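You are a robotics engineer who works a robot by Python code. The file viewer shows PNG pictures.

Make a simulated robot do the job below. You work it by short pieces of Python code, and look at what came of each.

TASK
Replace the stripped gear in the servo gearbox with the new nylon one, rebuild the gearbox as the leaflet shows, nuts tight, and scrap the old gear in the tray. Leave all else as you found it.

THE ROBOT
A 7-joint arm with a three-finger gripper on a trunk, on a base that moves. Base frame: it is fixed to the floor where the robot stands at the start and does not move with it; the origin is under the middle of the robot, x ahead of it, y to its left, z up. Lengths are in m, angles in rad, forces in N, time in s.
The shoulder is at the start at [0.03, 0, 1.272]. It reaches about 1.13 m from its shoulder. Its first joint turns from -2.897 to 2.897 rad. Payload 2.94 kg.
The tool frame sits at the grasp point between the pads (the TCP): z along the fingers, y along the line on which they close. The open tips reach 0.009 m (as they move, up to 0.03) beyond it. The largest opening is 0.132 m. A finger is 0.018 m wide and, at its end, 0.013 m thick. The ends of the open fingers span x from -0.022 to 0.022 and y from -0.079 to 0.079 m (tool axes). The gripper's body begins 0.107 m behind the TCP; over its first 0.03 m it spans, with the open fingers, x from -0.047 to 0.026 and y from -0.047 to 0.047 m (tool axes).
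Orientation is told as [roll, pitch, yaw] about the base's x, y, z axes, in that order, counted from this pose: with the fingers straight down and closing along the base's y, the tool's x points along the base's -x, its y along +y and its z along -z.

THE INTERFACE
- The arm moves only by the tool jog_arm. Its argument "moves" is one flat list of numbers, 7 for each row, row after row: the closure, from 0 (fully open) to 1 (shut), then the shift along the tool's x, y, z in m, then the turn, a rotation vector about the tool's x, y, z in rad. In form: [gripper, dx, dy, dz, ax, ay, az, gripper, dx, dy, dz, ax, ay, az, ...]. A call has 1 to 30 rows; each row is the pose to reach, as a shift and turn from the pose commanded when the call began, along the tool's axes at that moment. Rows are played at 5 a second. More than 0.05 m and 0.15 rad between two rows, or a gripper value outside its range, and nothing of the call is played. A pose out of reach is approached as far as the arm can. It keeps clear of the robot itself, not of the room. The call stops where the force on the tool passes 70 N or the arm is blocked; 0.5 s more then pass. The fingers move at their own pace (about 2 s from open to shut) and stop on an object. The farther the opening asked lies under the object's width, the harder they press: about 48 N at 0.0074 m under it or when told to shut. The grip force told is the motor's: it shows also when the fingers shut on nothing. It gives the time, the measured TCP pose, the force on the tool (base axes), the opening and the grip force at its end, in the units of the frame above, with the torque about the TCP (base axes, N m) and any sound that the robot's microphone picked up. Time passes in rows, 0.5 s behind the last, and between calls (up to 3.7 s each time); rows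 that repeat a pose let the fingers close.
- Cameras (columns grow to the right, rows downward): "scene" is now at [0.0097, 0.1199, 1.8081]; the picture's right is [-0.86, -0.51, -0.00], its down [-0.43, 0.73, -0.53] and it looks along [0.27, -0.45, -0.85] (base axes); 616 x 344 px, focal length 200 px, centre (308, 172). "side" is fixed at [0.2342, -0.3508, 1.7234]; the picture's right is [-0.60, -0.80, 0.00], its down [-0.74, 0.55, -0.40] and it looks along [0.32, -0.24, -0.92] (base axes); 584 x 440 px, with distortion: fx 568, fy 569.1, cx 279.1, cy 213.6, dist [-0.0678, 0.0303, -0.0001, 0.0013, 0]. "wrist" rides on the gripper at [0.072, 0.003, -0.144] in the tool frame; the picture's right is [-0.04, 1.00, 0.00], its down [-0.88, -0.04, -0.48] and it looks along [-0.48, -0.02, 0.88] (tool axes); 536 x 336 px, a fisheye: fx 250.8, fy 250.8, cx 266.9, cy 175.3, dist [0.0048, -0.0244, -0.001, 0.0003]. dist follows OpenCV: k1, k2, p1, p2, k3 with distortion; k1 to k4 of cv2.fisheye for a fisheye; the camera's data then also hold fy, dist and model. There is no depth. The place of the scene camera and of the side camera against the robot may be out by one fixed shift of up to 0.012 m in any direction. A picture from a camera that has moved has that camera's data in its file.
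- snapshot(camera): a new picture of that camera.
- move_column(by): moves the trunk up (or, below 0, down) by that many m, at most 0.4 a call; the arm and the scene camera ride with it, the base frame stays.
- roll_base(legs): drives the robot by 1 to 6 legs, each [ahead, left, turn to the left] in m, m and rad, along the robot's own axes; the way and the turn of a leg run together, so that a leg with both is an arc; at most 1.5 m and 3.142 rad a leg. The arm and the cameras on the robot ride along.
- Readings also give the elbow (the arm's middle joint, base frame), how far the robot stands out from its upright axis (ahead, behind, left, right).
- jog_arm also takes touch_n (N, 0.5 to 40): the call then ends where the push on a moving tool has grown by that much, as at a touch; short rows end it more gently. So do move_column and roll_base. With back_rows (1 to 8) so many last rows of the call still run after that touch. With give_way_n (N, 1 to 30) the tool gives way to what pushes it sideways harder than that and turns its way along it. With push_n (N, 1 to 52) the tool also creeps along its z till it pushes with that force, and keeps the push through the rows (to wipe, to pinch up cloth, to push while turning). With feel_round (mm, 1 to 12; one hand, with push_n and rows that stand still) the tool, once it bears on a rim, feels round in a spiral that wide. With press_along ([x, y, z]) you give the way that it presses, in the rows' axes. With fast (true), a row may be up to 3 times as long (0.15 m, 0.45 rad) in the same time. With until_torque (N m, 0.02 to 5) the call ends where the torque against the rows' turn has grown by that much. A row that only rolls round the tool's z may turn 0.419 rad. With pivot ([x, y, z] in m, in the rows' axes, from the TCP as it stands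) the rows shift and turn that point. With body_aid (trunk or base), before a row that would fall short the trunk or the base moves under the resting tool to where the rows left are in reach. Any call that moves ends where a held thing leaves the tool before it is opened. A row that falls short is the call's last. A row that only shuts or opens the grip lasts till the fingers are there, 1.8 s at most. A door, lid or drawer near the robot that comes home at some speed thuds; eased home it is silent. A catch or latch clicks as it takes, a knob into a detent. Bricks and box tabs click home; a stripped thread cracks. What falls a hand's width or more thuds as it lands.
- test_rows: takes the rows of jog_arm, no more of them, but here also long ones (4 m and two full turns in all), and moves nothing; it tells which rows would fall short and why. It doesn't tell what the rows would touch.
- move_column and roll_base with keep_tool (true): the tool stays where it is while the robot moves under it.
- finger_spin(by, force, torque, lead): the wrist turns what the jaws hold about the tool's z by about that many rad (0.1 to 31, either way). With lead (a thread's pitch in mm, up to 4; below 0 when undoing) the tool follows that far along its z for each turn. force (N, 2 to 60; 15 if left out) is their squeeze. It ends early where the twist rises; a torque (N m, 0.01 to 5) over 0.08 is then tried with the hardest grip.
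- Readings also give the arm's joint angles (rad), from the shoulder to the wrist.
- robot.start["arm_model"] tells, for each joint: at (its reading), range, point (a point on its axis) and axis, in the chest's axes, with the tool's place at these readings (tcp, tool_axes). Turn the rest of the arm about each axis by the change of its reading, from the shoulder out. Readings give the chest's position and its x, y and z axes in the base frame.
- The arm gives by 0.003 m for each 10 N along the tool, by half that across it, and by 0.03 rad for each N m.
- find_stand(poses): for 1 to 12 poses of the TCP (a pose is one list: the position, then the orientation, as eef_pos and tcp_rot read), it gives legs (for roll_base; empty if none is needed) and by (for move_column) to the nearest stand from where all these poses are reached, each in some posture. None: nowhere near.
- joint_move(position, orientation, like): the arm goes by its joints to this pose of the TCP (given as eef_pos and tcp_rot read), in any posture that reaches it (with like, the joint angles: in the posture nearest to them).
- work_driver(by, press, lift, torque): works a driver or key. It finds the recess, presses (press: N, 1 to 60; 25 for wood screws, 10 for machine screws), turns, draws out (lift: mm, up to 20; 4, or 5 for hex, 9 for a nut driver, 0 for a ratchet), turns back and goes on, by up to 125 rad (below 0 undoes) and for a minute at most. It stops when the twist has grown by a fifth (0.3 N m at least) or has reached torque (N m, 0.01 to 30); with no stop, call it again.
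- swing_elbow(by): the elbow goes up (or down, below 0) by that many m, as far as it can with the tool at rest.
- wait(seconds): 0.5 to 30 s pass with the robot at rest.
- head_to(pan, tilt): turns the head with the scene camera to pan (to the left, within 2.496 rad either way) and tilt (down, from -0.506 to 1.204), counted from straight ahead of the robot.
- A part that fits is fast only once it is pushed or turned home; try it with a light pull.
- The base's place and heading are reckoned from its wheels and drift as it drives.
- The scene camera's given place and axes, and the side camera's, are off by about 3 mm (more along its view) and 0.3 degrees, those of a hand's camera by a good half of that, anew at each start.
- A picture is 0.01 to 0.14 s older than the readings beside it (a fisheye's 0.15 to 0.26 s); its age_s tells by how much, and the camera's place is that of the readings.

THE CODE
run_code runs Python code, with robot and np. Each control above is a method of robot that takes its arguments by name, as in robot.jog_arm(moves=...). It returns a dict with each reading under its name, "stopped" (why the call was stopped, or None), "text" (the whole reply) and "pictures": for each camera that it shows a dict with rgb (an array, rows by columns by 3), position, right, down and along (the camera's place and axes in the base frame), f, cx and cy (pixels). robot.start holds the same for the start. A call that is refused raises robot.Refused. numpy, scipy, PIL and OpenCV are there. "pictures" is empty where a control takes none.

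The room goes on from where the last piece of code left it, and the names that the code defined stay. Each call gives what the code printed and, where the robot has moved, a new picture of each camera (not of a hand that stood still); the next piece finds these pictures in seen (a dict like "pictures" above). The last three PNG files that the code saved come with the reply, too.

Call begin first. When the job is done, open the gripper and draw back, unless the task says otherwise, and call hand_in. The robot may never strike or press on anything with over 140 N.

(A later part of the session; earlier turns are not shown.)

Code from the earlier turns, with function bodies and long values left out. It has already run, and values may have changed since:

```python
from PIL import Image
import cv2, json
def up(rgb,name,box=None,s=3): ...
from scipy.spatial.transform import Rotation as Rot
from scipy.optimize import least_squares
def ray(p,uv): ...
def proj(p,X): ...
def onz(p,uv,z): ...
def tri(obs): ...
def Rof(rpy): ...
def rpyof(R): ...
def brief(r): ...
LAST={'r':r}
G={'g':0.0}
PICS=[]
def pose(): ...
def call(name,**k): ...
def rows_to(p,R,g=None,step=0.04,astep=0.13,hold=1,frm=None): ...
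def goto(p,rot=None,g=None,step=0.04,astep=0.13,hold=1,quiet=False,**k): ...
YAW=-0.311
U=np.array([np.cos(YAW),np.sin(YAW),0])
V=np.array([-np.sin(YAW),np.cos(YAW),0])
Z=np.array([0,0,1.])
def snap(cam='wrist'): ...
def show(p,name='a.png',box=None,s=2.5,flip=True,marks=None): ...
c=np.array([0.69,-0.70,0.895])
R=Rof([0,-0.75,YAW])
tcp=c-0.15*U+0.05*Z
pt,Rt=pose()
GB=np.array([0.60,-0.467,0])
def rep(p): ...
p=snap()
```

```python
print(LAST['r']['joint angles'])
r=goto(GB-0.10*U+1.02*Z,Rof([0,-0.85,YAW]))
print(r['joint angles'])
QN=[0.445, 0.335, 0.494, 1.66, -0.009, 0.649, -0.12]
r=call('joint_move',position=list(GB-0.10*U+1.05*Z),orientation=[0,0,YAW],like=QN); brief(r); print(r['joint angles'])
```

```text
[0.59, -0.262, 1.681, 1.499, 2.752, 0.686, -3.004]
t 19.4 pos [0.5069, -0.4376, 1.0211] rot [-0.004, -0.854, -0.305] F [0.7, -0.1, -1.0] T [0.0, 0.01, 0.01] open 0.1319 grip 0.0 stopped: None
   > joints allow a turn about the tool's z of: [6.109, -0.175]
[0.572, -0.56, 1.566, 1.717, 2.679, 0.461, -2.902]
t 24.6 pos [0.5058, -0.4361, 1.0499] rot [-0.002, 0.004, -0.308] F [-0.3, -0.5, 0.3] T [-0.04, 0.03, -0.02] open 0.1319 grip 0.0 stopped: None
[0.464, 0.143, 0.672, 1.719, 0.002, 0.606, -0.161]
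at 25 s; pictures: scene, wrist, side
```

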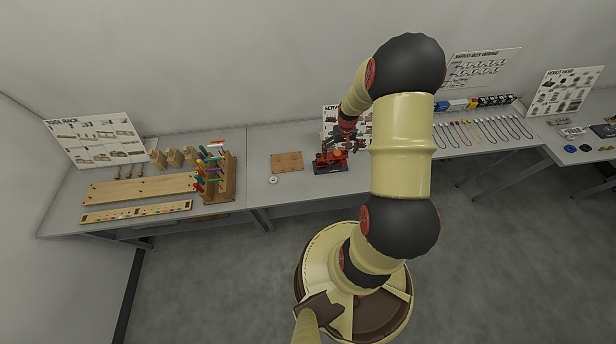

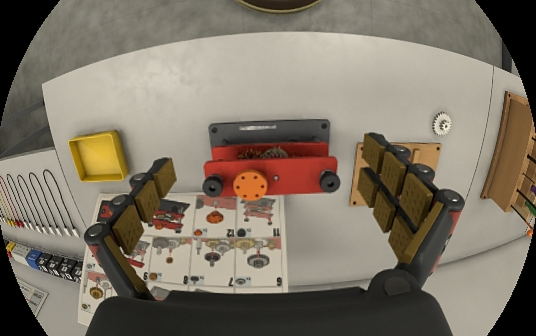

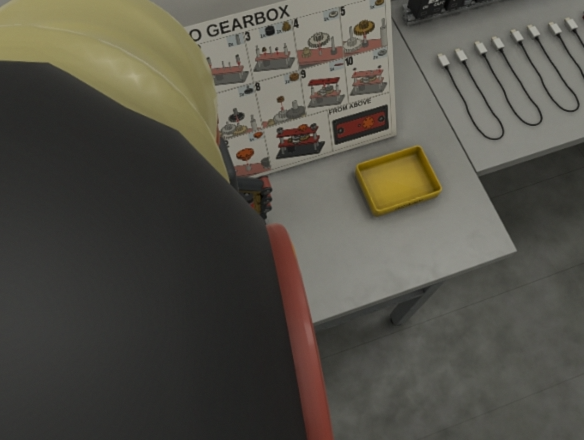

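```python
CAL=[]
for dy,z,off in [(0,0.955,0),(np.pi/2,0.955,0),(2.6,0.96,0),(np.pi/2,1.02,0.03),(0,1.02,0.03),(-np.pi/2,1.02,0.03),(-2.6,0.96,0),(-np.pi/2,0.955,0)]:
    R=Rof([0,0,YAW+dy])
    r=goto(GB+z*Z-R[:,0]*off,R,hold=4,quiet=True)
    p=snap(); p['q']=r['joint angles']; CAL.append(p); rep(p); print(r['eef_pos'],r['tcp_rot'],r['joint angles'])
ims=[Image.fromarray(p['rgb']) for p in CAL]
W=Image.new('RGB',(536*3,336*3))
for i,im in enumerate(ims): W.paste(im,((i%3)*536,(i//3)*336))
W.save('a.png')
```

```text
cam in tool [ 0.0733  0.0036 -0.1428] [-0.3827 -0.3969  1.5798]
[0.6004, -0.4668, 0.9557] [0.0, -0.001, -0.31] [0.438, 0.485, 0.649, 1.414, 0.003, 0.588, -0.134]
cam in tool [ 0.0726  0.0048 -0.1437] [-0.3812 -0.3983  1.5806]
[0.6, -0.4667, 0.9538] [0.0, -0.005, 1.255] [0.44, 0.487, 0.651, 1.414, 0.009, 0.586, -1.707]
cam in tool [ 0.0722  0.0024 -0.1436] [-0.3837 -0.3995  1.5794]
[0.599, -0.4665, 0.961] [-0.002, 0.005, 2.292] [0.44, 0.473, 0.649, 1.422, 0.0, 0.586, -2.735]
cam in tool [ 0.0712  0.0032 -0.1427] [-0.3842 -0.3987  1.578 ]
[0.6093, -0.4407, 1.021] [0.002, 0.004, 1.258] [0.389, 0.387, 0.611, 1.457, -0.005, 0.682, -1.646]
cam in tool [ 0.0735  0.0047 -0.1441] [-0.3831 -0.3957  1.5758]
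[0.6288, -0.4749, 1.0184] [0.0, -0.002, -0.316] [0.431, 0.457, 0.578, 1.377, 0.003, 0.723, -0.122]
cam in tool [ 0.074   0.0019 -0.1453] [-0.3859 -0.3973  1.5759]
[0.5908, -0.4958, 1.0196] [-0.002, -0.002, -1.877] [0.487, 0.401, 0.602, 1.443, -0.002, 0.688, 1.386]
cam in tool [ 0.072   0.0022 -0.1432] [-0.3834 -0.4     1.5746]
[0.6007, -0.4675, 0.9592] [0.001, 0.003, -2.914] [0.44, 0.48, 0.646, 1.419, 0.002, 0.59, 2.468]
cam in tool [ 0.0738  0.0044 -0.1422] [-0.3814 -0.397   1.5782]
[0.598, -0.4681, 0.9577] [-0.006, -0.001, -1.876] [0.438, 0.489, 0.642, 1.412, 0.002, 0.599, 1.433]
at 47 s; pictures: scene, wrist, side, a.png
```

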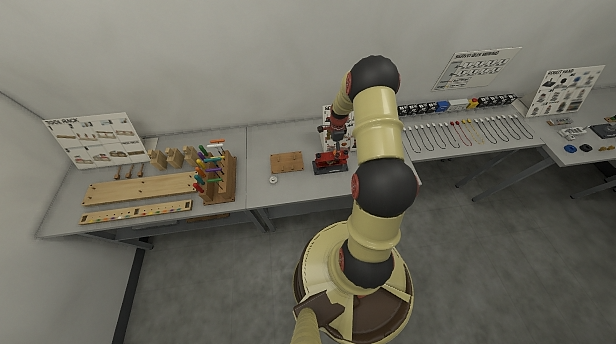

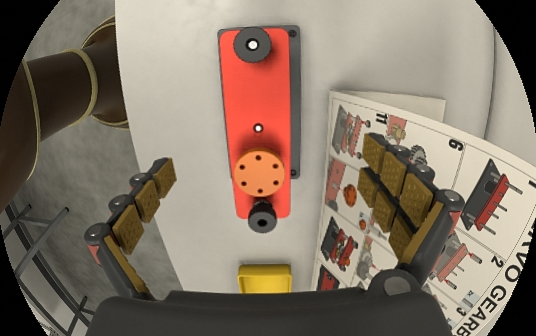

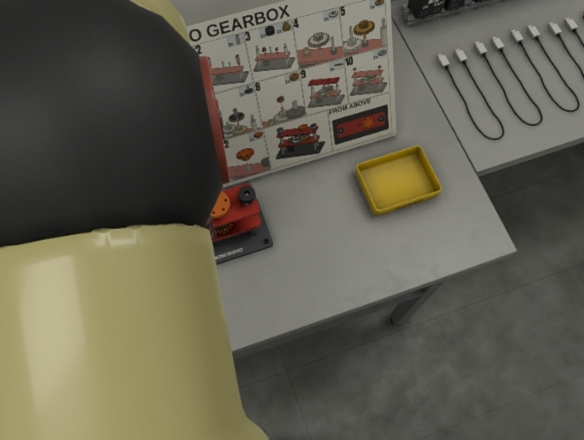

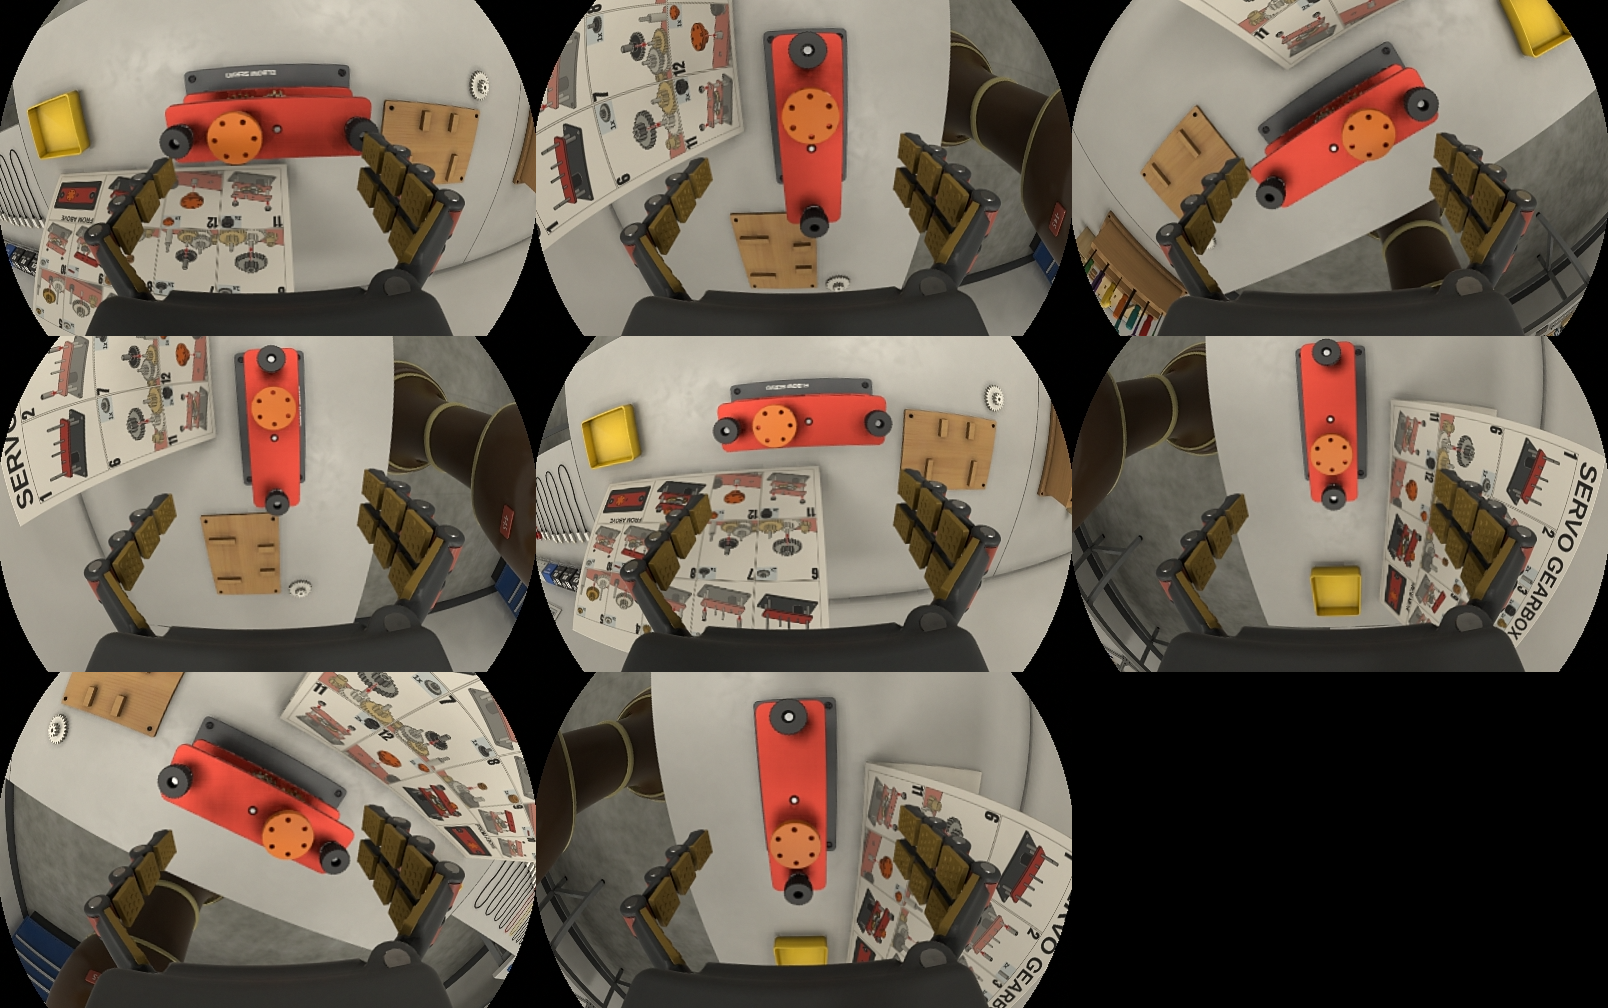

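```python
from scipy import ndimage as ndi
def blob(p,uv,rad=3.5,sign=-1,chan=None,search=3):
    im=p['rgb'].astype(float); g=im.mean(2) if chan is None else im[...,chan]
    u,v=uv
    if not(10<u<g.shape[1]-10 and 10<v<g.shape[0]-10): return None,0
    s=rad/1.6
    L=-sign*ndi.gaussian_laplace(g,s)*s*s
    u0,v0=int(round(u)),int(round(v)); w=L[v0-search:v0+search+1,u0-search:u0+search+1]
    j,i=np.unravel_index(w.argmax(),w.shape); x=u0-search+i; y=v0-search+j
    a=L[y-1:y+2,x-1:x+2]
    gx=(a[1,2]-a[1,0])/2; gy=(a[2,1]-a[0,1])/2; H=np.array([[a[1,2]-2*a[1,1]+a[1,0],(a[2,2]-a[2,0]-a[0,2]+a[0,0])/4],[0,a[2,1]-2*a[1,1]+a[0,1]]]); H[1,0]=H[0,1]
    d=-np.linalg.solve(H,[gx,gy])
    if np.abs(d).max()>1: return None,0
    return np.array([x,y])+d,L[y,x]
# initial points
def m(i,u,v): return (CAL[i],(u-(i%3)*536,v-(i//3)*336))
print('horn',tri([m(0,234.5,138),m(1,810.5,116),m(7,794.5,846)]))
print('shaft',tri([m(0,277,129),m(1,811,148.5),m(7,794.5,800)]))
print('nutL',tri([m(3,277,503),m(4,879,424),m(7,789,717)]))
print('nutR',tri([m(0,175,144),m(1,807,49),m(7,798,894)]))
print('bs fr',tri([m(0,191,75),m(4,736,392),m(6,336,855)]))
print('bs fl',tri([m(0,343,72),m(4,866,385)]))
print('bs br',tri([m(1,770,38),m(3,240,359),m(2,1386,53)]))
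print('bs bl',tri([m(7,829,706),m(2,1265,130),m(6,210,726)]))
print('w fr',tri([m(0,390,106),m(4,909,415),m(3,274,519)]))
print('w br',tri([m(1,737,220),m(3,207,522),m(6,150,726)]))
print('w bl',tri([m(1,755,286),m(3,221,590),m(4,984,485)]))
print('w fl',tri([m(0,475,111),m(4,993,423),m(3,276,590)]))
print('gear',tri([m(0,482,86),m(4,995,399),m(3,301,590)]))
```

```text
horn (array([ 0.5844, -0.4874,  0.9169]), [array([-0.7,  0.5]), array([0.1, 0.1]), array([-0.3, -0.6])])
shaft (array([ 0.5953, -0.4556,  0.8981]), [array([-0.4,  0.7]), array([-0.2, -0.1]), array([-0.9, -0.6])])
nutL (array([ 0.6165, -0.3906,  0.9231]), [array([-0.7,  0.9]), array([-1.4, -0.1]), array([-1.2, -0.8])])
nutR (array([ 0.5701, -0.5343,  0.9189]), [array([-1.2,  0.2]), array([-0.4,  0.6]), array([-0.2, -0.6])])
bs fr (array([ 0.5325, -0.5385,  0.8383]), [array([-10.2,  13. ]), array([-7.8,  3. ]), array([-22.1,  -0.9])])
bs fl (array([ 0.587 , -0.3559,  0.7768]), [array([ 0.4, -0.2]), array([-0.3,  0.2])])
bs br (array([ 0.6022, -0.5595,  0.8028]), [array([0.4, 2.3]), array([ 0.7, -0.2]), array([ 1.2, -1.9])])
bs bl (array([ 0.6585, -0.389 ,  0.8061]), [array([0.2, 0. ]), array([0.4, 0.3]), array([-0. , -0.3])])
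w fr (array([ 0.645 , -0.3079,  0.7991]), [array([1.7, 1.1]), array([ 0.1, -0.7]), array([-0.1, -1.5])])
w br (array([ 0.67 , -0.413,  0.957]), [array([ 7. , 32.9]), array([10.2, -4.4]), array([ 46.7, -10.4])])
w bl (array([ 0.8202, -0.1633,  0.7828]), [array([ 0. , -0.1]), array([-0.5,  1.3]), array([-1.1, -0.9])])
w fl (array([ 0.7105, -0.1069,  0.7604]), [array([ 1. , -0.1]), array([-0.2,  0.1]), array([-0.2, -0.6])])
gear (array([ 0.6502, -0.1298,  0.8045]), [array([0.3, 0.5]), array([-0.2, -1. ]), array([-0.5,  0. ])])
at 47 s; pictures: none, as the robot has not moved
```

```python
def ortho(p,cen,half=(0.05,0.05),res=0.0002,a=None,b=None):
    # image right = a (default -V), image up = b (default U)
    a=-V if a is None else a; b=U if b is None else b
    nx=int(round(2*half[0]/res)); ny=int(round(2*half[1]/res))
    xs=(np.arange(nx)-(nx-1)/2)*res; ys=-(np.arange(ny)-(ny-1)/2)*res
    X=np.array(cen,float)[None,None]+xs[None,:,None]*a+ys[:,None,None]*b
    uv=proj(p,X.reshape(-1,3)).reshape(ny,nx,2).astype(np.float32)
    return cv2.remap(p['rgb'],uv[...,0],uv[...,1],cv2.INTER_CUBIC)
def grid(ims,name,cols=3):
    h=max(i.shape[0] for i in ims); w=max(i.shape[1] for i in ims)
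    W=Image.new('RGB',(w*min(cols,len(ims)),h*((len(ims)+cols-1)//cols)))
    for i,im in enumerate(ims): W.paste(Image.fromarray(im),((i%cols)*w,(i//cols)*h))
    W.save(name)
grid([ortho(p,[0.64,-0.35,0.79],(0.25,0.125),0.001) for p in CAL],'a.png')
grid([ortho(p,[0.5844,-0.4874,0.917],(0.04,0.04),0.0002) for p in CAL],'b.png',4)
```

```text
at 47 s; pictures: a.png, b.png
```

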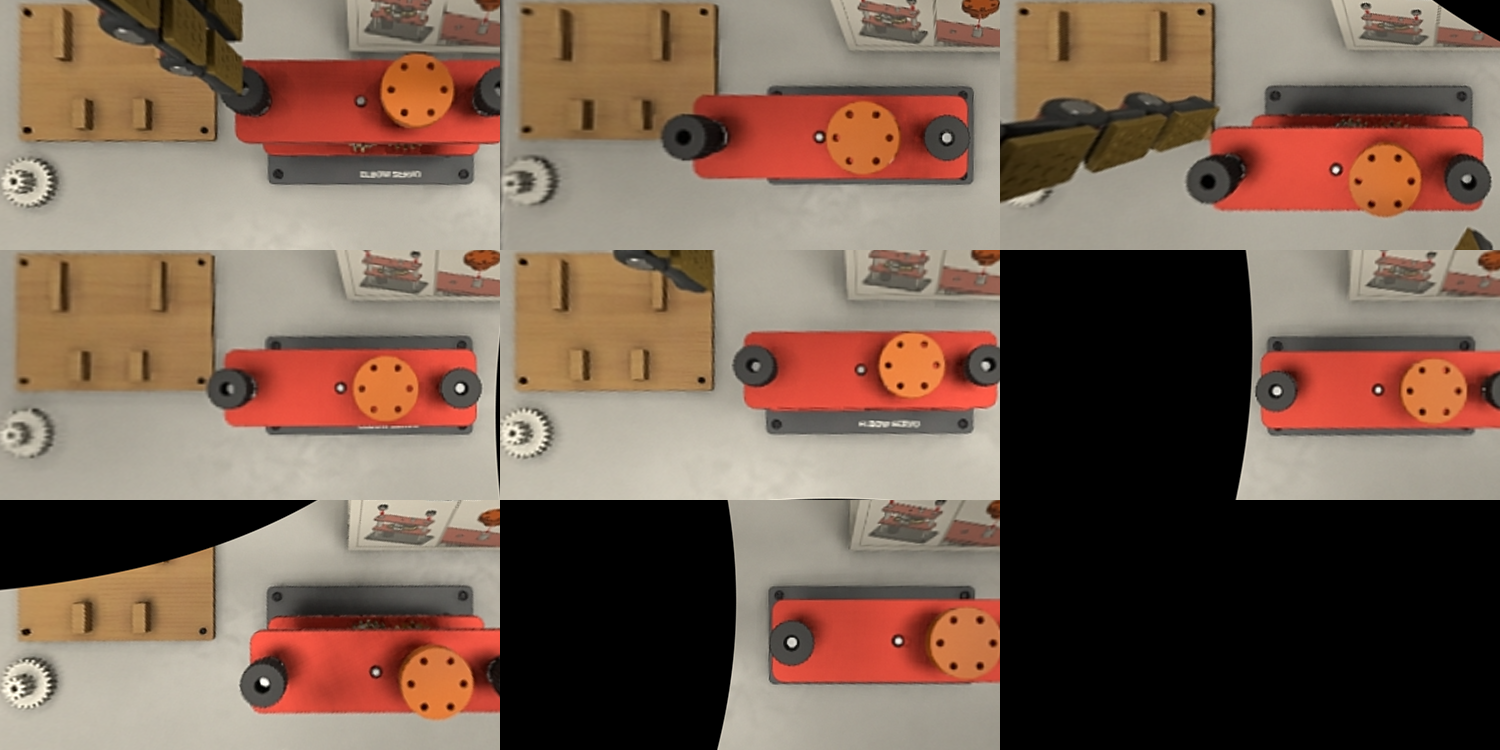

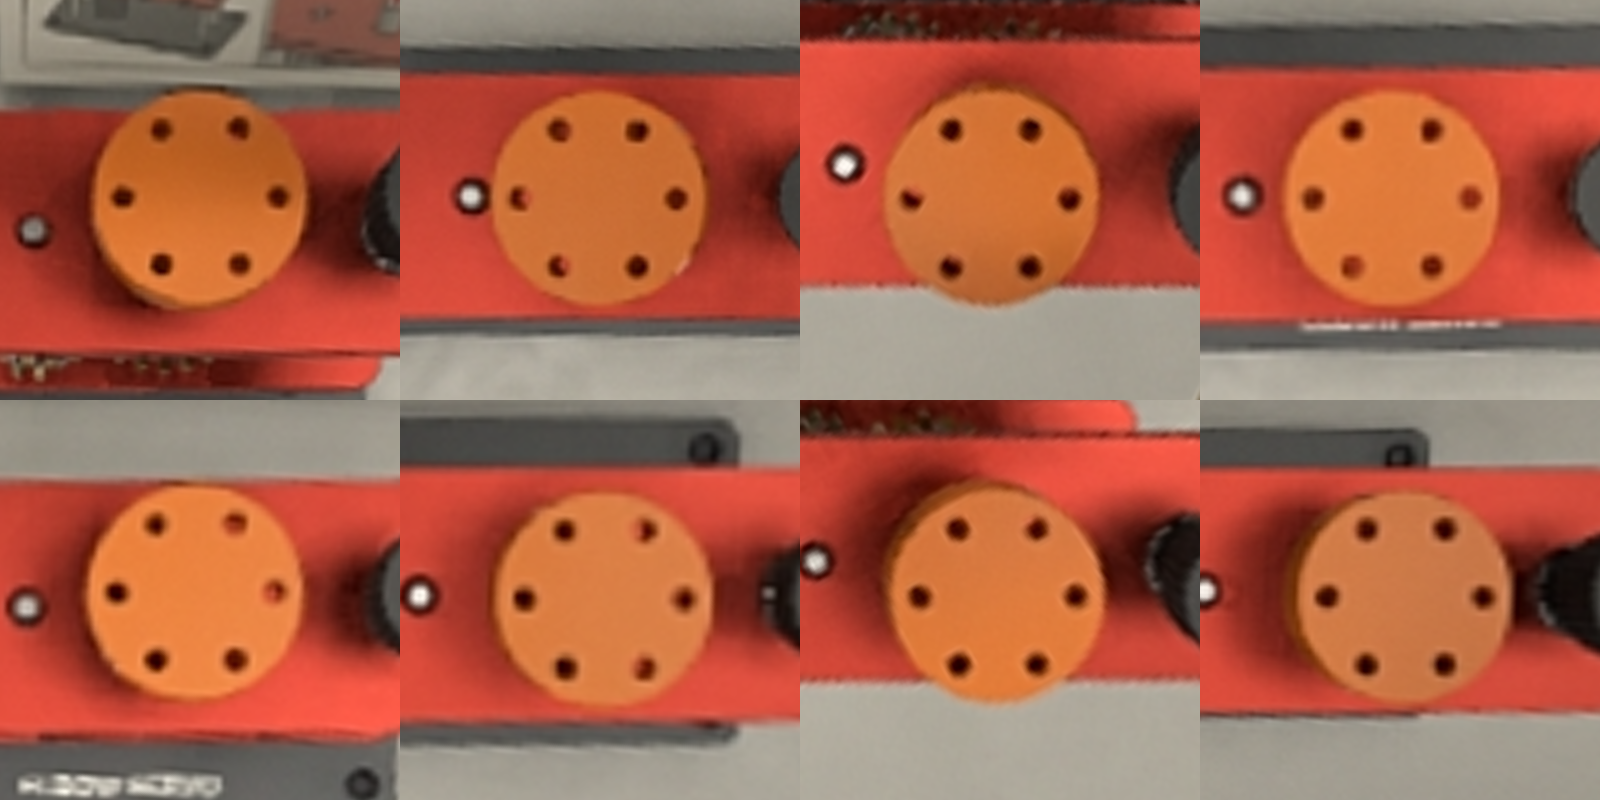

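```python
def o2w(px,py,cen=(0.64,-0.35,0.79),c=(249.5,124.5),res=0.001): return np.array(cen)-V*(px-c[0])*res-U*(py-c[1])*res
LM={}
for n,(x,y) in dict(bfl=(277,174),bfr=(464,174),bbl=(277,95),bbr=(464,95),wfl=(24,130),wfr=(203,130),wbl=(24,12),wbr=(202,12)).items(): LM[n]=o2w(x,y)
for k in range(6): LM['h%d'%k]=np.array([0.5844,-0.4874,0.917])+0.0157*(V*np.cos(k*np.pi/3)+U*np.sin(k*np.pi/3))
LM['s1']=np.array([0.5953,-0.4556,0.8981])
vis={0:'bfl bfr wfl wfr wbl',1:'bbr wfl wbl wbr bfr',2:'bbl bbr wbl wbr',3:'bbl bbr wfl wfr wbl wbr',4:'bfl bfr wfl wfr wbl',5:'bbl bbr',6:'bbl bbr wfl wfr',7:'bbl bbr'}
OBS=[]
for i,p in enumerate(CAL):
    for n in vis[i].split()+['h%d'%k for k in range(6)]+['s1']:
        uv=proj(p,LM[n])[0]; d=np.linalg.norm(LM[n]-p['position'])
        rad=(0.0022 if n[0] in 'hs' else 0.004)*250/d
        b,sc=blob(p,uv,rad=max(rad,2),sign=1 if n=='s1' else -1,chan=1,search=3)
        if b is not None: OBS.append((i,n,b))
print(len(OBS))
def camR(p): 
    M=np.stack([p['right'],p['down'],p['along']],1); u,s,vt=np.linalg.svd(M); return u@vt
def withpose(p,pos,R):
    q=dict(p); q['position']=pos; q['right'],q['down'],q['along']=R[:,0],R[:,1],R[:,2]; return q
names=list(LM)
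# mean nominal hand-eye
HEt=np.mean([p['tcp'][1].T@(p['position']-p['tcp'][0]) for p in PICS],0)
HER=Rot.from_matrix([p['tcp'][1].T@camR(p) for p in PICS]).mean().as_matrix(); print(HEt)
def ba(src):
    def cams(x):
        out=[]
        for p in CAL:
            if src=='cam': pos,R=p['position'],camR(p)
            else: pos,R=p['tcp'][0]+p['tcp'][1]@HEt,p['tcp'][1]@HER
            out.append(withpose(p,pos+R@x[:3],R@Rot.from_rotvec(x[3:6]).as_matrix()))
        return out
    def f(x):
        cs=cams(x); X=x[6:].reshape(-1,3)
        return np.concatenate([proj(cs[i],X[names.index(n)])[0]-b for i,n,b in OBS]+[x[:3]/0.002*0.3,x[3:6]/0.003*0.3])
    s=least_squares(f,np.r_[np.zeros(6),np.concatenate([LM[n] for n in names])],loss='soft_l1',f_scale=0.5)
    e=s.fun[:-6].reshape(-1,2); print(src,'rms',np.sqrt((e**2).mean()),'med',np.median(np.abs(e)),s.x[:6])
    for i in range(len(CAL)): print('  ',i,np.mean([e[k] for k,o in enumerate(OBS) if o[0]==i],0))
    return s
s1=ba('cam'); s2=ba('tcp')
for n,X,X2 in zip(names,s1.x[6:].reshape(-1,3),s2.x[6:].reshape(-1,3)): print(n,X,X2)
```

```text
89
[ 0.0728  0.0035 -0.1436]
cam rms 0.6049527899454538 med 0.3363674764181894 [-0.0008 -0.0032  0.0001 -0.0021  0.0055 -0.0085]
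   0 [0.3906 0.0433]
   1 [-0.0723  0.2735]
   2 [ 1.0193 -0.597 ]
   3 [-0.104   0.0191]
   4 [-0.5578 -0.0529]
   5 [0.3435 0.0975]
   6 [-0.3595  0.6031]
   7 [-0.0421 -1.0437]
tcp rms 0.868315670794232 med 0.32466194336664245 [-0.0004  0.0017 -0.0052 -0.0003  0.0049 -0.0102]
   0 [-0.3149  0.2071]
   1 [ 0.1748 -0.0888]
   2 [ 0.3702 -0.2735]
   3 [-0.6014  0.3697]
   4 [ 0.1331 -0.6366]
   5 [0.0996 0.2264]
   6 [-0.5432  1.9525]
   7 [ 1.3927 -1.5935]
bfl [ 0.5847 -0.3587  0.7798] [ 0.5861 -0.3608  0.7883]
bfr [ 0.5255 -0.5397  0.7922] [ 0.5277 -0.5391  0.806 ]
bbl [ 0.6597 -0.3846  0.7928] [ 0.6588 -0.3873  0.805 ]
bbr [ 0.603  -0.5629  0.7915] [ 0.6033 -0.5614  0.8072]
wfl [ 0.7015 -0.1269  0.7822] [ 0.7015 -0.1303  0.7912]
wfr [ 0.6483 -0.299   0.7807] [ 0.6489 -0.3017  0.7901]
wbl [ 0.8195 -0.1593  0.7791] [ 0.8135 -0.1682  0.7944]
wbr [ 0.7656 -0.3333  0.7786] [ 0.7612 -0.3378  0.7943]
h0 [ 0.5894 -0.4723  0.9106] [ 0.59   -0.4732  0.9227]
h1 [ 0.6004 -0.4842  0.9102] [ 0.6008 -0.4849  0.9221]
h2 [ 0.5956 -0.4998  0.9109] [ 0.596  -0.5002  0.9226]
h3 [ 0.5799 -0.5033  0.9106] [ 0.5806 -0.5035  0.9226]
h4 [ 0.5689 -0.4915  0.9107] [ 0.57   -0.492   0.9224]
h5 [ 0.5737 -0.4759  0.911 ] [ 0.5746 -0.4767  0.9228]
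s1 [ 0.5951 -0.4545  0.8894] [ 0.5954 -0.4558  0.9016]
at 47 s; pictures: none, as the robot has not moved
```

```python
FREE=GB-0.125*U+0.15*V
r=goto(GB-0.06*U+0.08*V+0.98*Z,YAW,quiet=True)
r=goto(FREE+0.90*Z,YAW)
def grip(g,n=3,quiet=False):
    G['g']=g
    r=call('jog_arm',moves=[g,0,0,0,0,0,0]*n)
    if not quiet: brief(r)
    return r
FP={}
for g in [0.3,0.5,0.6,0.7,0.8,0.9,1.0]:
    r=grip(g,quiet=True); p=snap(); FP[g]=(p,r['opening']); print(g,r['opening'],r['finger_force'],r['eef_pos'])
grid([cv2.resize(FP[g][0]['rgb'][60:310,130:410],None,fx=1.45,fy=1.45,interpolation=cv2.INTER_CUBIC) for g in FP],'a.png',4)
```

```text
t 52.3 pos [0.5266, -0.2852, 0.8994] rot [0.0, 0.001, -0.309] F [-0.4, 1.0, 0.1] T [-0.02, 0.01, 0.02] open 0.1319 grip 0.0 stopped: None
   > joints allow a turn about the tool's z of: [2.793, -3.142]
0.3 0.0918 0.0 [0.5263, -0.2855, 0.8998]
0.5 0.066 0.1 [0.5266, -0.2855, 0.8997]
0.6 0.0528 0.3 [0.5267, -0.2843, 0.9007]
0.7 0.0399 0.1 [0.5264, -0.2855, 0.9012]
0.8 0.0258 0.2 [0.5262, -0.2837, 0.8993]
0.9 0.0126 0.1 [0.5258, -0.2839, 0.8998]
1.0 0.0 39.4 [0.527, -0.285, 0.9001]
at 62 s; pictures: scene, wrist, side, a.png
```

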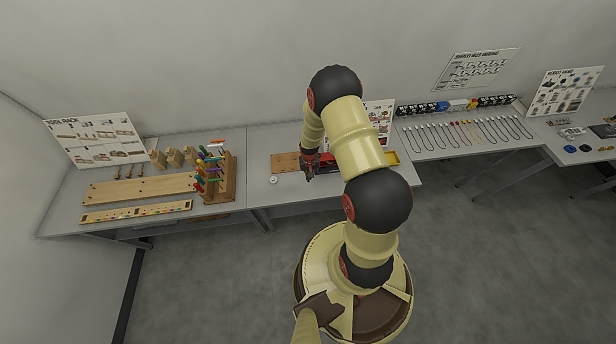

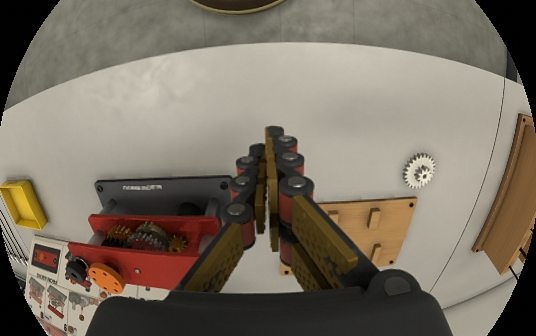

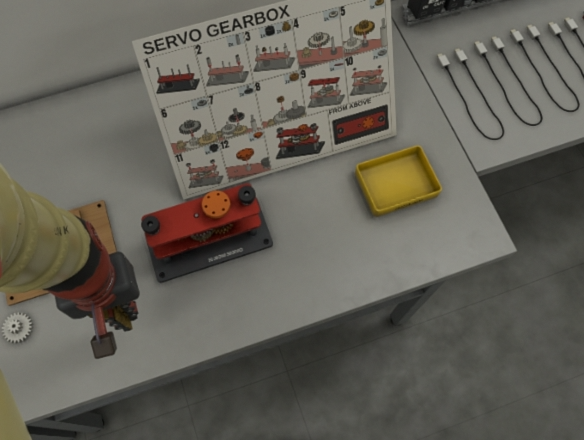

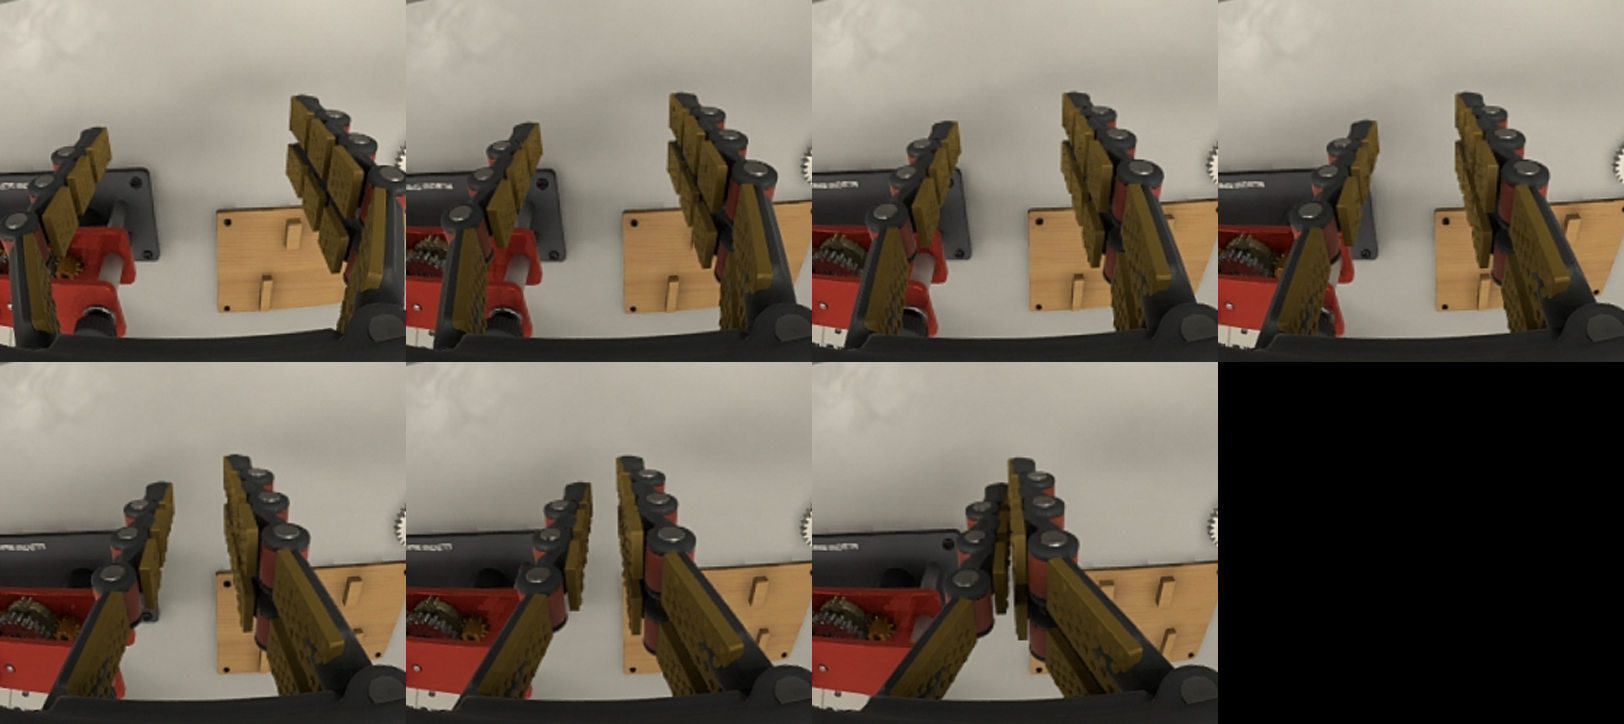

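```python
def rel(d=(0,0,0),a=(0,0,0),n=None,hold=1,step=0.03,quiet=False,g=None,**k):
    # d in tool axes, relative to the commanded pose
    if g is not None: G['g']=g
    d=np.array(d,float); a=np.array(a,float)
    if n is None: n=int(max(1,np.ceil(np.linalg.norm(d)/step-1e-9),np.ceil(np.linalg.norm(a)/0.13)))
    rows=[[G['g'],*(d*i/n),*(a*i/n)] for i in range(1,n+1)]; rows+=[rows[-1]]*hold
    r=call('jog_arm',moves=[float(x) for row in rows for x in row],**k)
    if not quiet or r['stopped']: brief(r)
    return r
grip(0.9,quiet=True)
rel((0,0,0.06),quiet=True)
r=rel((0,0,0.056),n=28,hold=0,touch_n=3)
r=call('wait',seconds=1); brief(r)
```

```text
t 68.2 pos [0.5268, -0.2852, 0.8093] rot [0.002, -0.004, -0.307] F [-0.2, -0.8, 0.1] T [0.02, 0.04, 0.01] open 0.0128 grip 0.2 stopped: stopped in row 18: the force on the tool changed by as much as was asked; the commanded pose now lies on the row's line, as far along as the tool got
   > joints allow a turn about the tool's z of: [2.793, -3.142]
   > stopped in row 18: the force on the tool changed by as much as was asked; the commanded pose now lies on the row's line, as far along as the tool got
t 69.2 pos [0.5272, -0.2853, 0.8092] rot [0.003, 0.0, -0.309] F [-2.3, -0.1, 1.3] T [-0.02, 0.02, -0.03] open 0.0128 grip 0.0 stopped: None
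   > mean force: [-0.34, -0.16, 0.9]
at 69 s; pictures: scene, wrist, side
```

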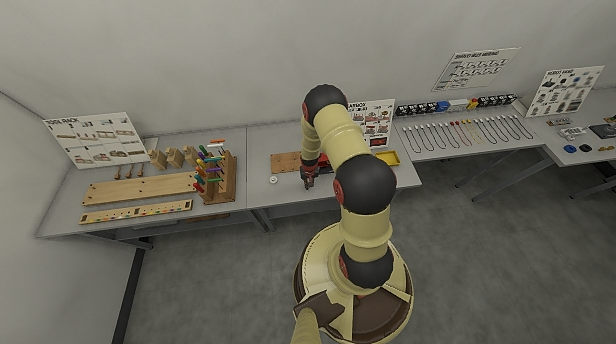

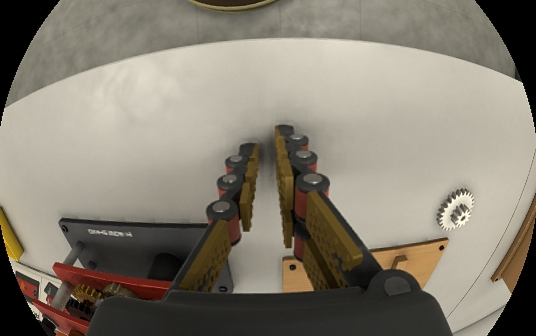

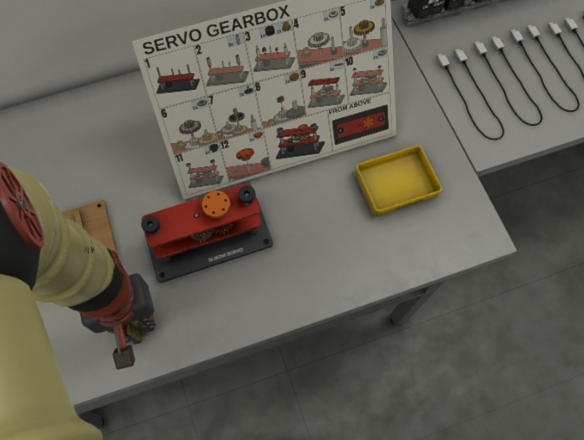

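```python
TCH={0.9:[0.8093,0.8092]}
p=snap(); TP={0.9:p}
for g in [0.8,0.68,0.56,0.4,0.0]:
    rel((0,0,-0.008),quiet=True)
    grip(g,quiet=True)
    r=rel((0,0,0.03),n=20,hold=0,touch_n=3,quiet=True)
    r2=call('wait',seconds=0.6)
    p=snap(); TP[g]=p
    TCH[g]=[r['eef_pos'][2],r2['eef_pos'][2],p['position'][2]-0.1436]; print(g,r2['opening'],TCH[g],r2['text'].split('mean force')[-1][:30])
rel((0,0,-0.05))
```

```text
t 72.8 pos [0.5273, -0.2858, 0.8099] rot [0.002, -0.001, -0.31] F [0.9, 0.6, 1.9] T [0.01, 0.02, 0.01] open 0.026 grip 0.1 stopped: stopped in row 7: the force on the tool changed by as much as was asked; the commanded pose now lies on the row's line, as far along as the tool got
   > joints allow a turn about the tool's z of: [2.793, -3.142]
   > stopped in row 7: the force on the tool changed by as much as was asked; the commanded pose now lies on the row's line, as far along as the tool got
0.8 0.026 [0.8099, 0.81, np.float64(0.8078000000000001)] : [0.01, 0.75, 1.91]
ft_torque
t 77.4 pos [0.5258, -0.2868, 0.8096] rot [0.0, -0.001, -0.31] F [0.0, 0.7, 0.3] T [0.01, 0.01, -0.02] open 0.0421 grip 0.0 stopped: stopped in row 7: the force on the tool changed by as much as was asked; the commanded pose now lies on the row's line, as far along as the tool got
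   > joints allow a turn about the tool's z of: [2.793, -3.142]
   > stopped in row 7: the force on the tool changed by as much as was asked; the commanded pose now lies on the row's line, as far along as the tool got
0.68 0.0421 [0.8096, 0.8096, np.float64(0.8094999999999999)] : [0.01, -0.13, -0.13]
ft_torq
t 82.3 pos [0.5284, -0.2865, 0.8087] rot [0.0, -0.001, -0.31] F [0.4, 0.3, -0.1] T [-0.02, 0.03, 0.0] open 0.0582 grip 0.0 stopped: stopped in row 8: the force on the tool changed by as much as was asked; the commanded pose now lies on the row's line, as far along as the tool got
   > joints allow a turn about the tool's z of: [2.793, -3.142]
   > stopped in row 8: the force on the tool changed by as much as was asked; the commanded pose now lies on the row's line, as far along as the tool got
0.56 0.0582 [0.8087, 0.809, np.float64(0.8085)] : [0.22, 0.13, 0.03]
ft_torque
t 87.1 pos [0.5272, -0.2843, 0.8082] rot [0.0, 0.0, -0.31] F [0.6, 0.0, 1.5] T [0.03, -0.01, 0.04] open 0.0787 grip 0.4 stopped: stopped in row 9: the force on the tool changed by as much as was asked; the commanded pose now lies on the row's line, as far along as the tool got
   > joints allow a turn about the tool's z of: [2.793, -3.142]
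   > stopped in row 9: the force on the tool changed by as much as was asked; the commanded pose now lies on the row's line, as far along as the tool got
0.4 0.0787 [0.8082, 0.8082, np.float64(0.8066)] : [0.47, 0.54, 1.61]
ft_torque
t 94.2 pos [0.5281, -0.2859, 0.7879] rot [0.001, 0.0, -0.308] F [0.3, -0.2, 1.5] T [0.09, -0.03, -0.01] open 0.132 grip 0.5 stopped: stopped in row 19: the force on the tool changed by as much as was asked; the commanded pose now lies on the row's line, as far along as the tool got
   > joints allow a turn about the tool's z of: [2.793, -3.142]
   > stopped in row 19: the force on the tool changed by as much as was asked; the commanded pose now lies on the row's line, as far along as the tool got
0.0 0.132 [0.7879, 0.7879, np.float64(0.7881)] : [0.61, -0.36, 1.16]
ft_torqu
t 96.0 pos [0.5271, -0.2871, 0.8388] rot [0.0, -0.002, -0.308] F [0.0, 0.1, 0.6] T [0.01, -0.01, 0.0] open 0.132 grip 0.0 stopped: None
   > joints allow a turn about the tool's z of: [2.793, -3.142]
at 96 s; pictures: scene, wrist, side
```

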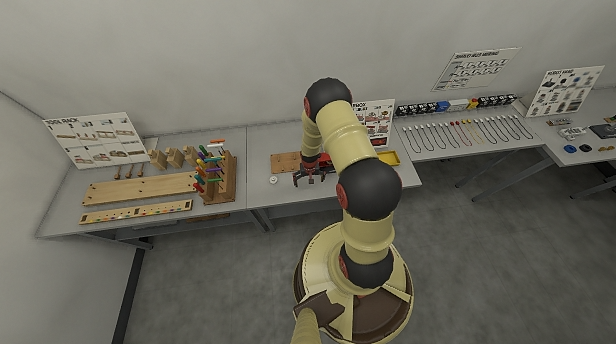

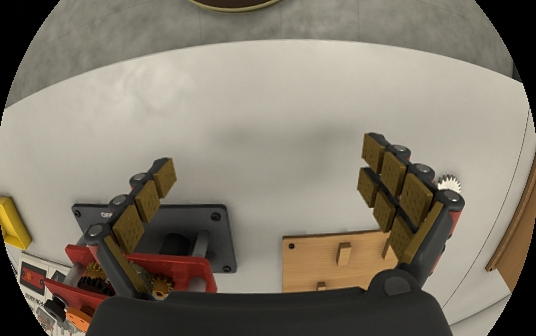

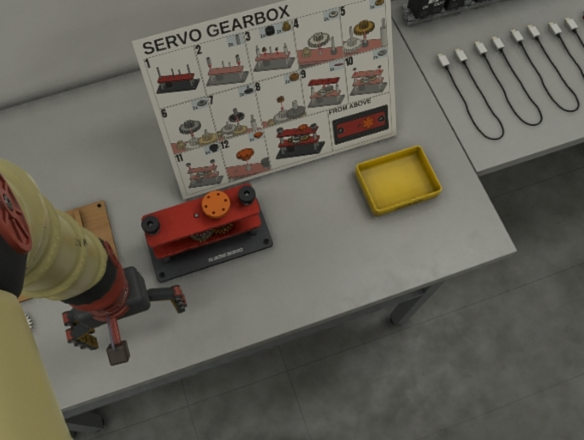

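```python
ZT=0.779; TIP=0.030
def brief(r):
    print('t',r['t'],'pos',r['eef_pos'],'rot',r['tcp_rot'],'F',r['force'],'T',r['ft_torque'],'open',r['opening'],'grip',r['finger_force'],'STOP' if r['stopped'] else '')
    known=('t:','eef_pos','tcp_rot','force:','ft_torque','opening','finger_force','joint angles','elbow','trunk travel','robot x','stands out','chest ','head pan','joints allow')
    for l in r['text'].split('\n'):
        if not l.startswith(known): print('   >',l[:400])
WB=np.array([0.733,-0.23,0])
W=[]
for pos,dy in [(WB-0.03*U+0.88*Z,0),(WB-0.03*U+0.87*Z,np.pi/2),(WB-0.03*U+0.87*Z,-np.pi/2)]:
    goto(pose()[0]*[1,1,0]+0.89*Z,quiet=True)
    r=goto(pos,YAW+dy,hold=4,quiet=True)
    p=snap(); W.append(p)
grid([ortho(p,WB-0.02*U+0.03*V+0.785*Z,(0.14,0.11),0.0004) for p in W],'a.png',2)
show(W[0],'b.png',(120,20,420,220),4)
```

```text
at 111 s; pictures: scene, wrist, side, a.png, b.png
```

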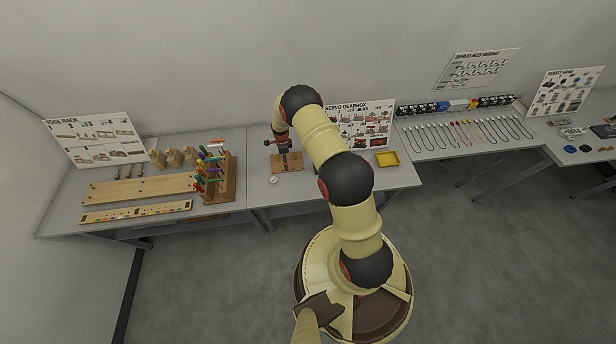

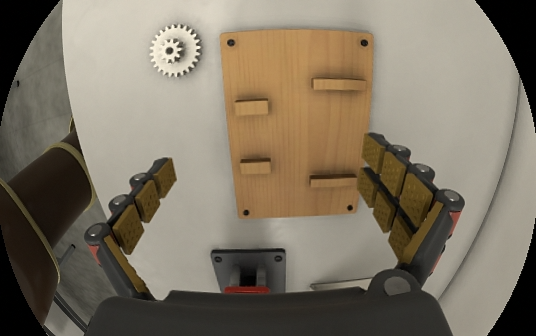

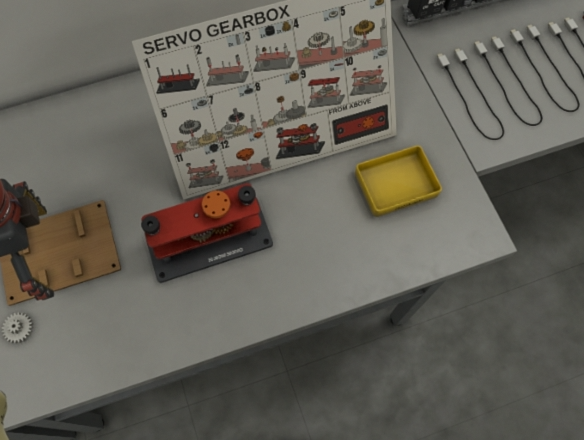

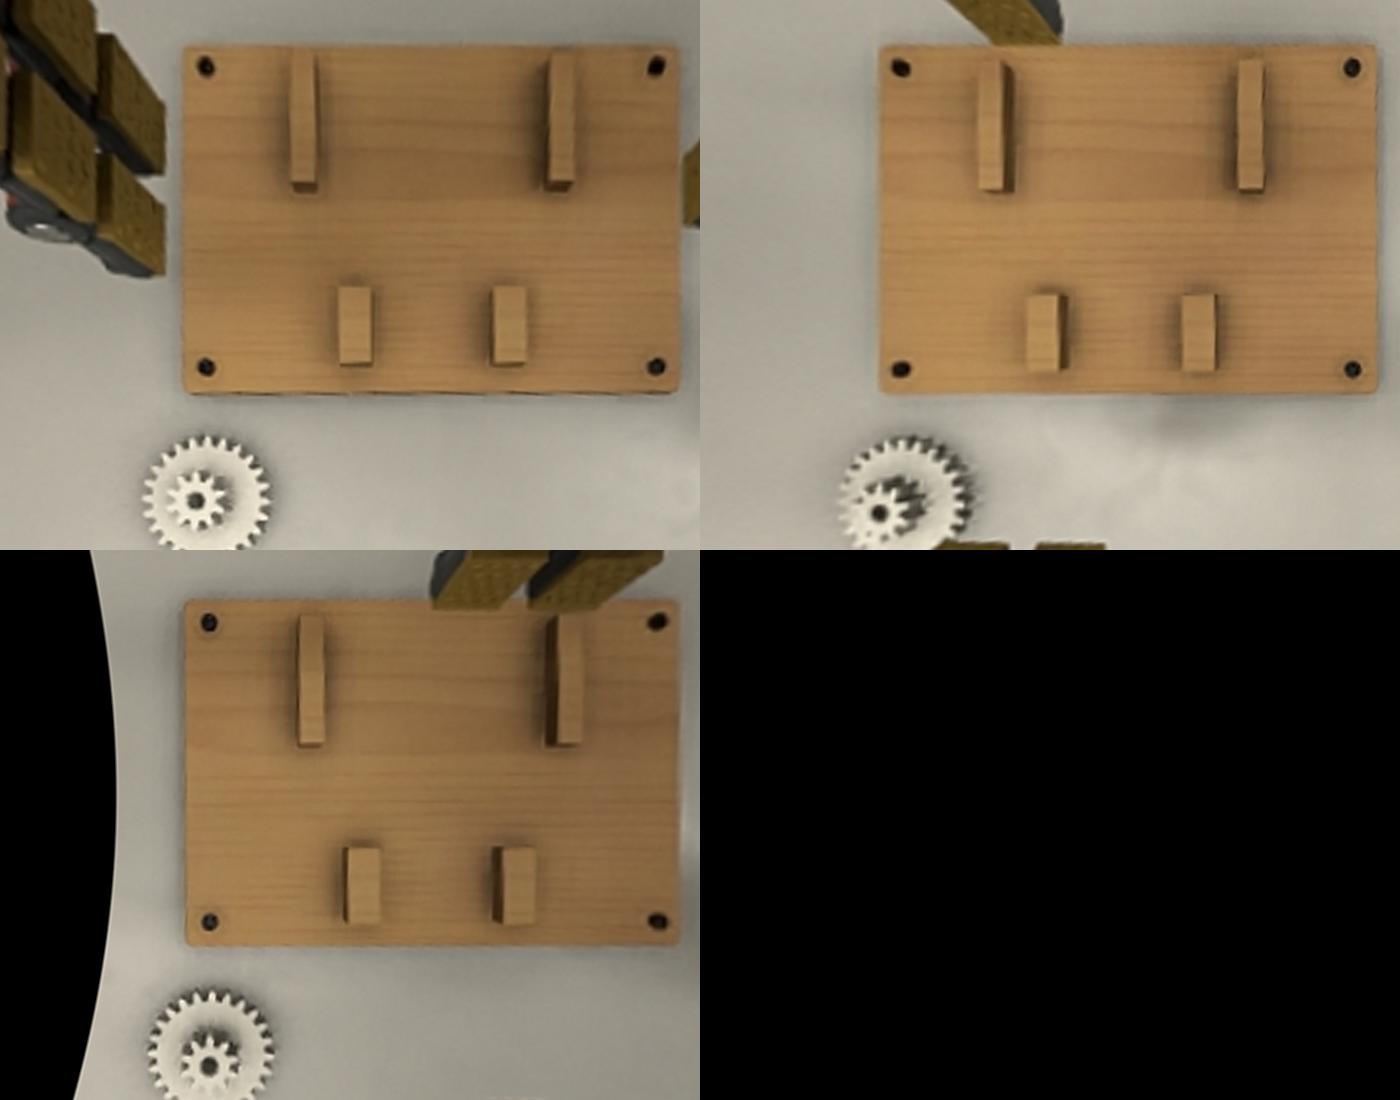

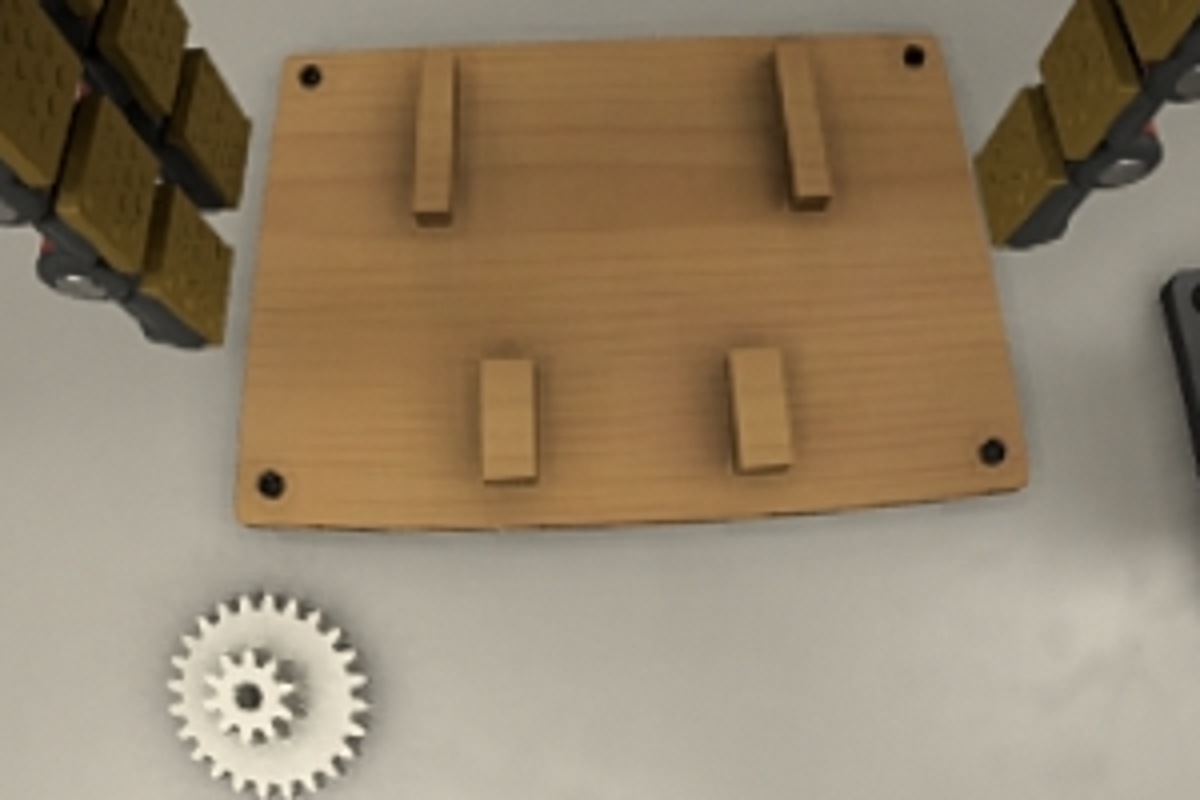

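```python
for n,X in zip(names,s1.x[6:].reshape(-1,3)): LM[n]=X.copy()
for k in range(6): LM['h%d'%k][2]=0.915
LM['s1'][2]=0.894
for n,(x,y) in dict(wfl=(207,367),wfr=(657,367),wbl=(207,66),wbr=(657,66)).items(): LM[n]=o2w(x,y,WB-0.02*U+0.03*V+0.785*Z,(349.5,274.5),0.0004)
for n,(x,y) in dict(bfl=(277,174),bfr=(464,174),bbl=(277,95),bbr=(464,95)).items(): LM[n]=o2w(x,y)
VIEWS=CAL+W+[PICS[0],PICS[1],PICS[2],FP[0.3][0],FP[0.7][0],FP[1.0][0],TP[0.9],TP[0.68],TP[0.0]]
tiles=[]
for i,p in enumerate(VIEWS):
    row=[ortho(p,LM[n],(0.01,0.01),0.0003) for n in ['bfl','bfr','bbl','bbr','wfl','wfr','wbl','wbr','h0','h3','s1']]
    tiles.append(np.concatenate(row,1))
Image.fromarray(np.concatenate(tiles,0)).save('a.png')
```

```text
at 111 s; pictures: a.png
```

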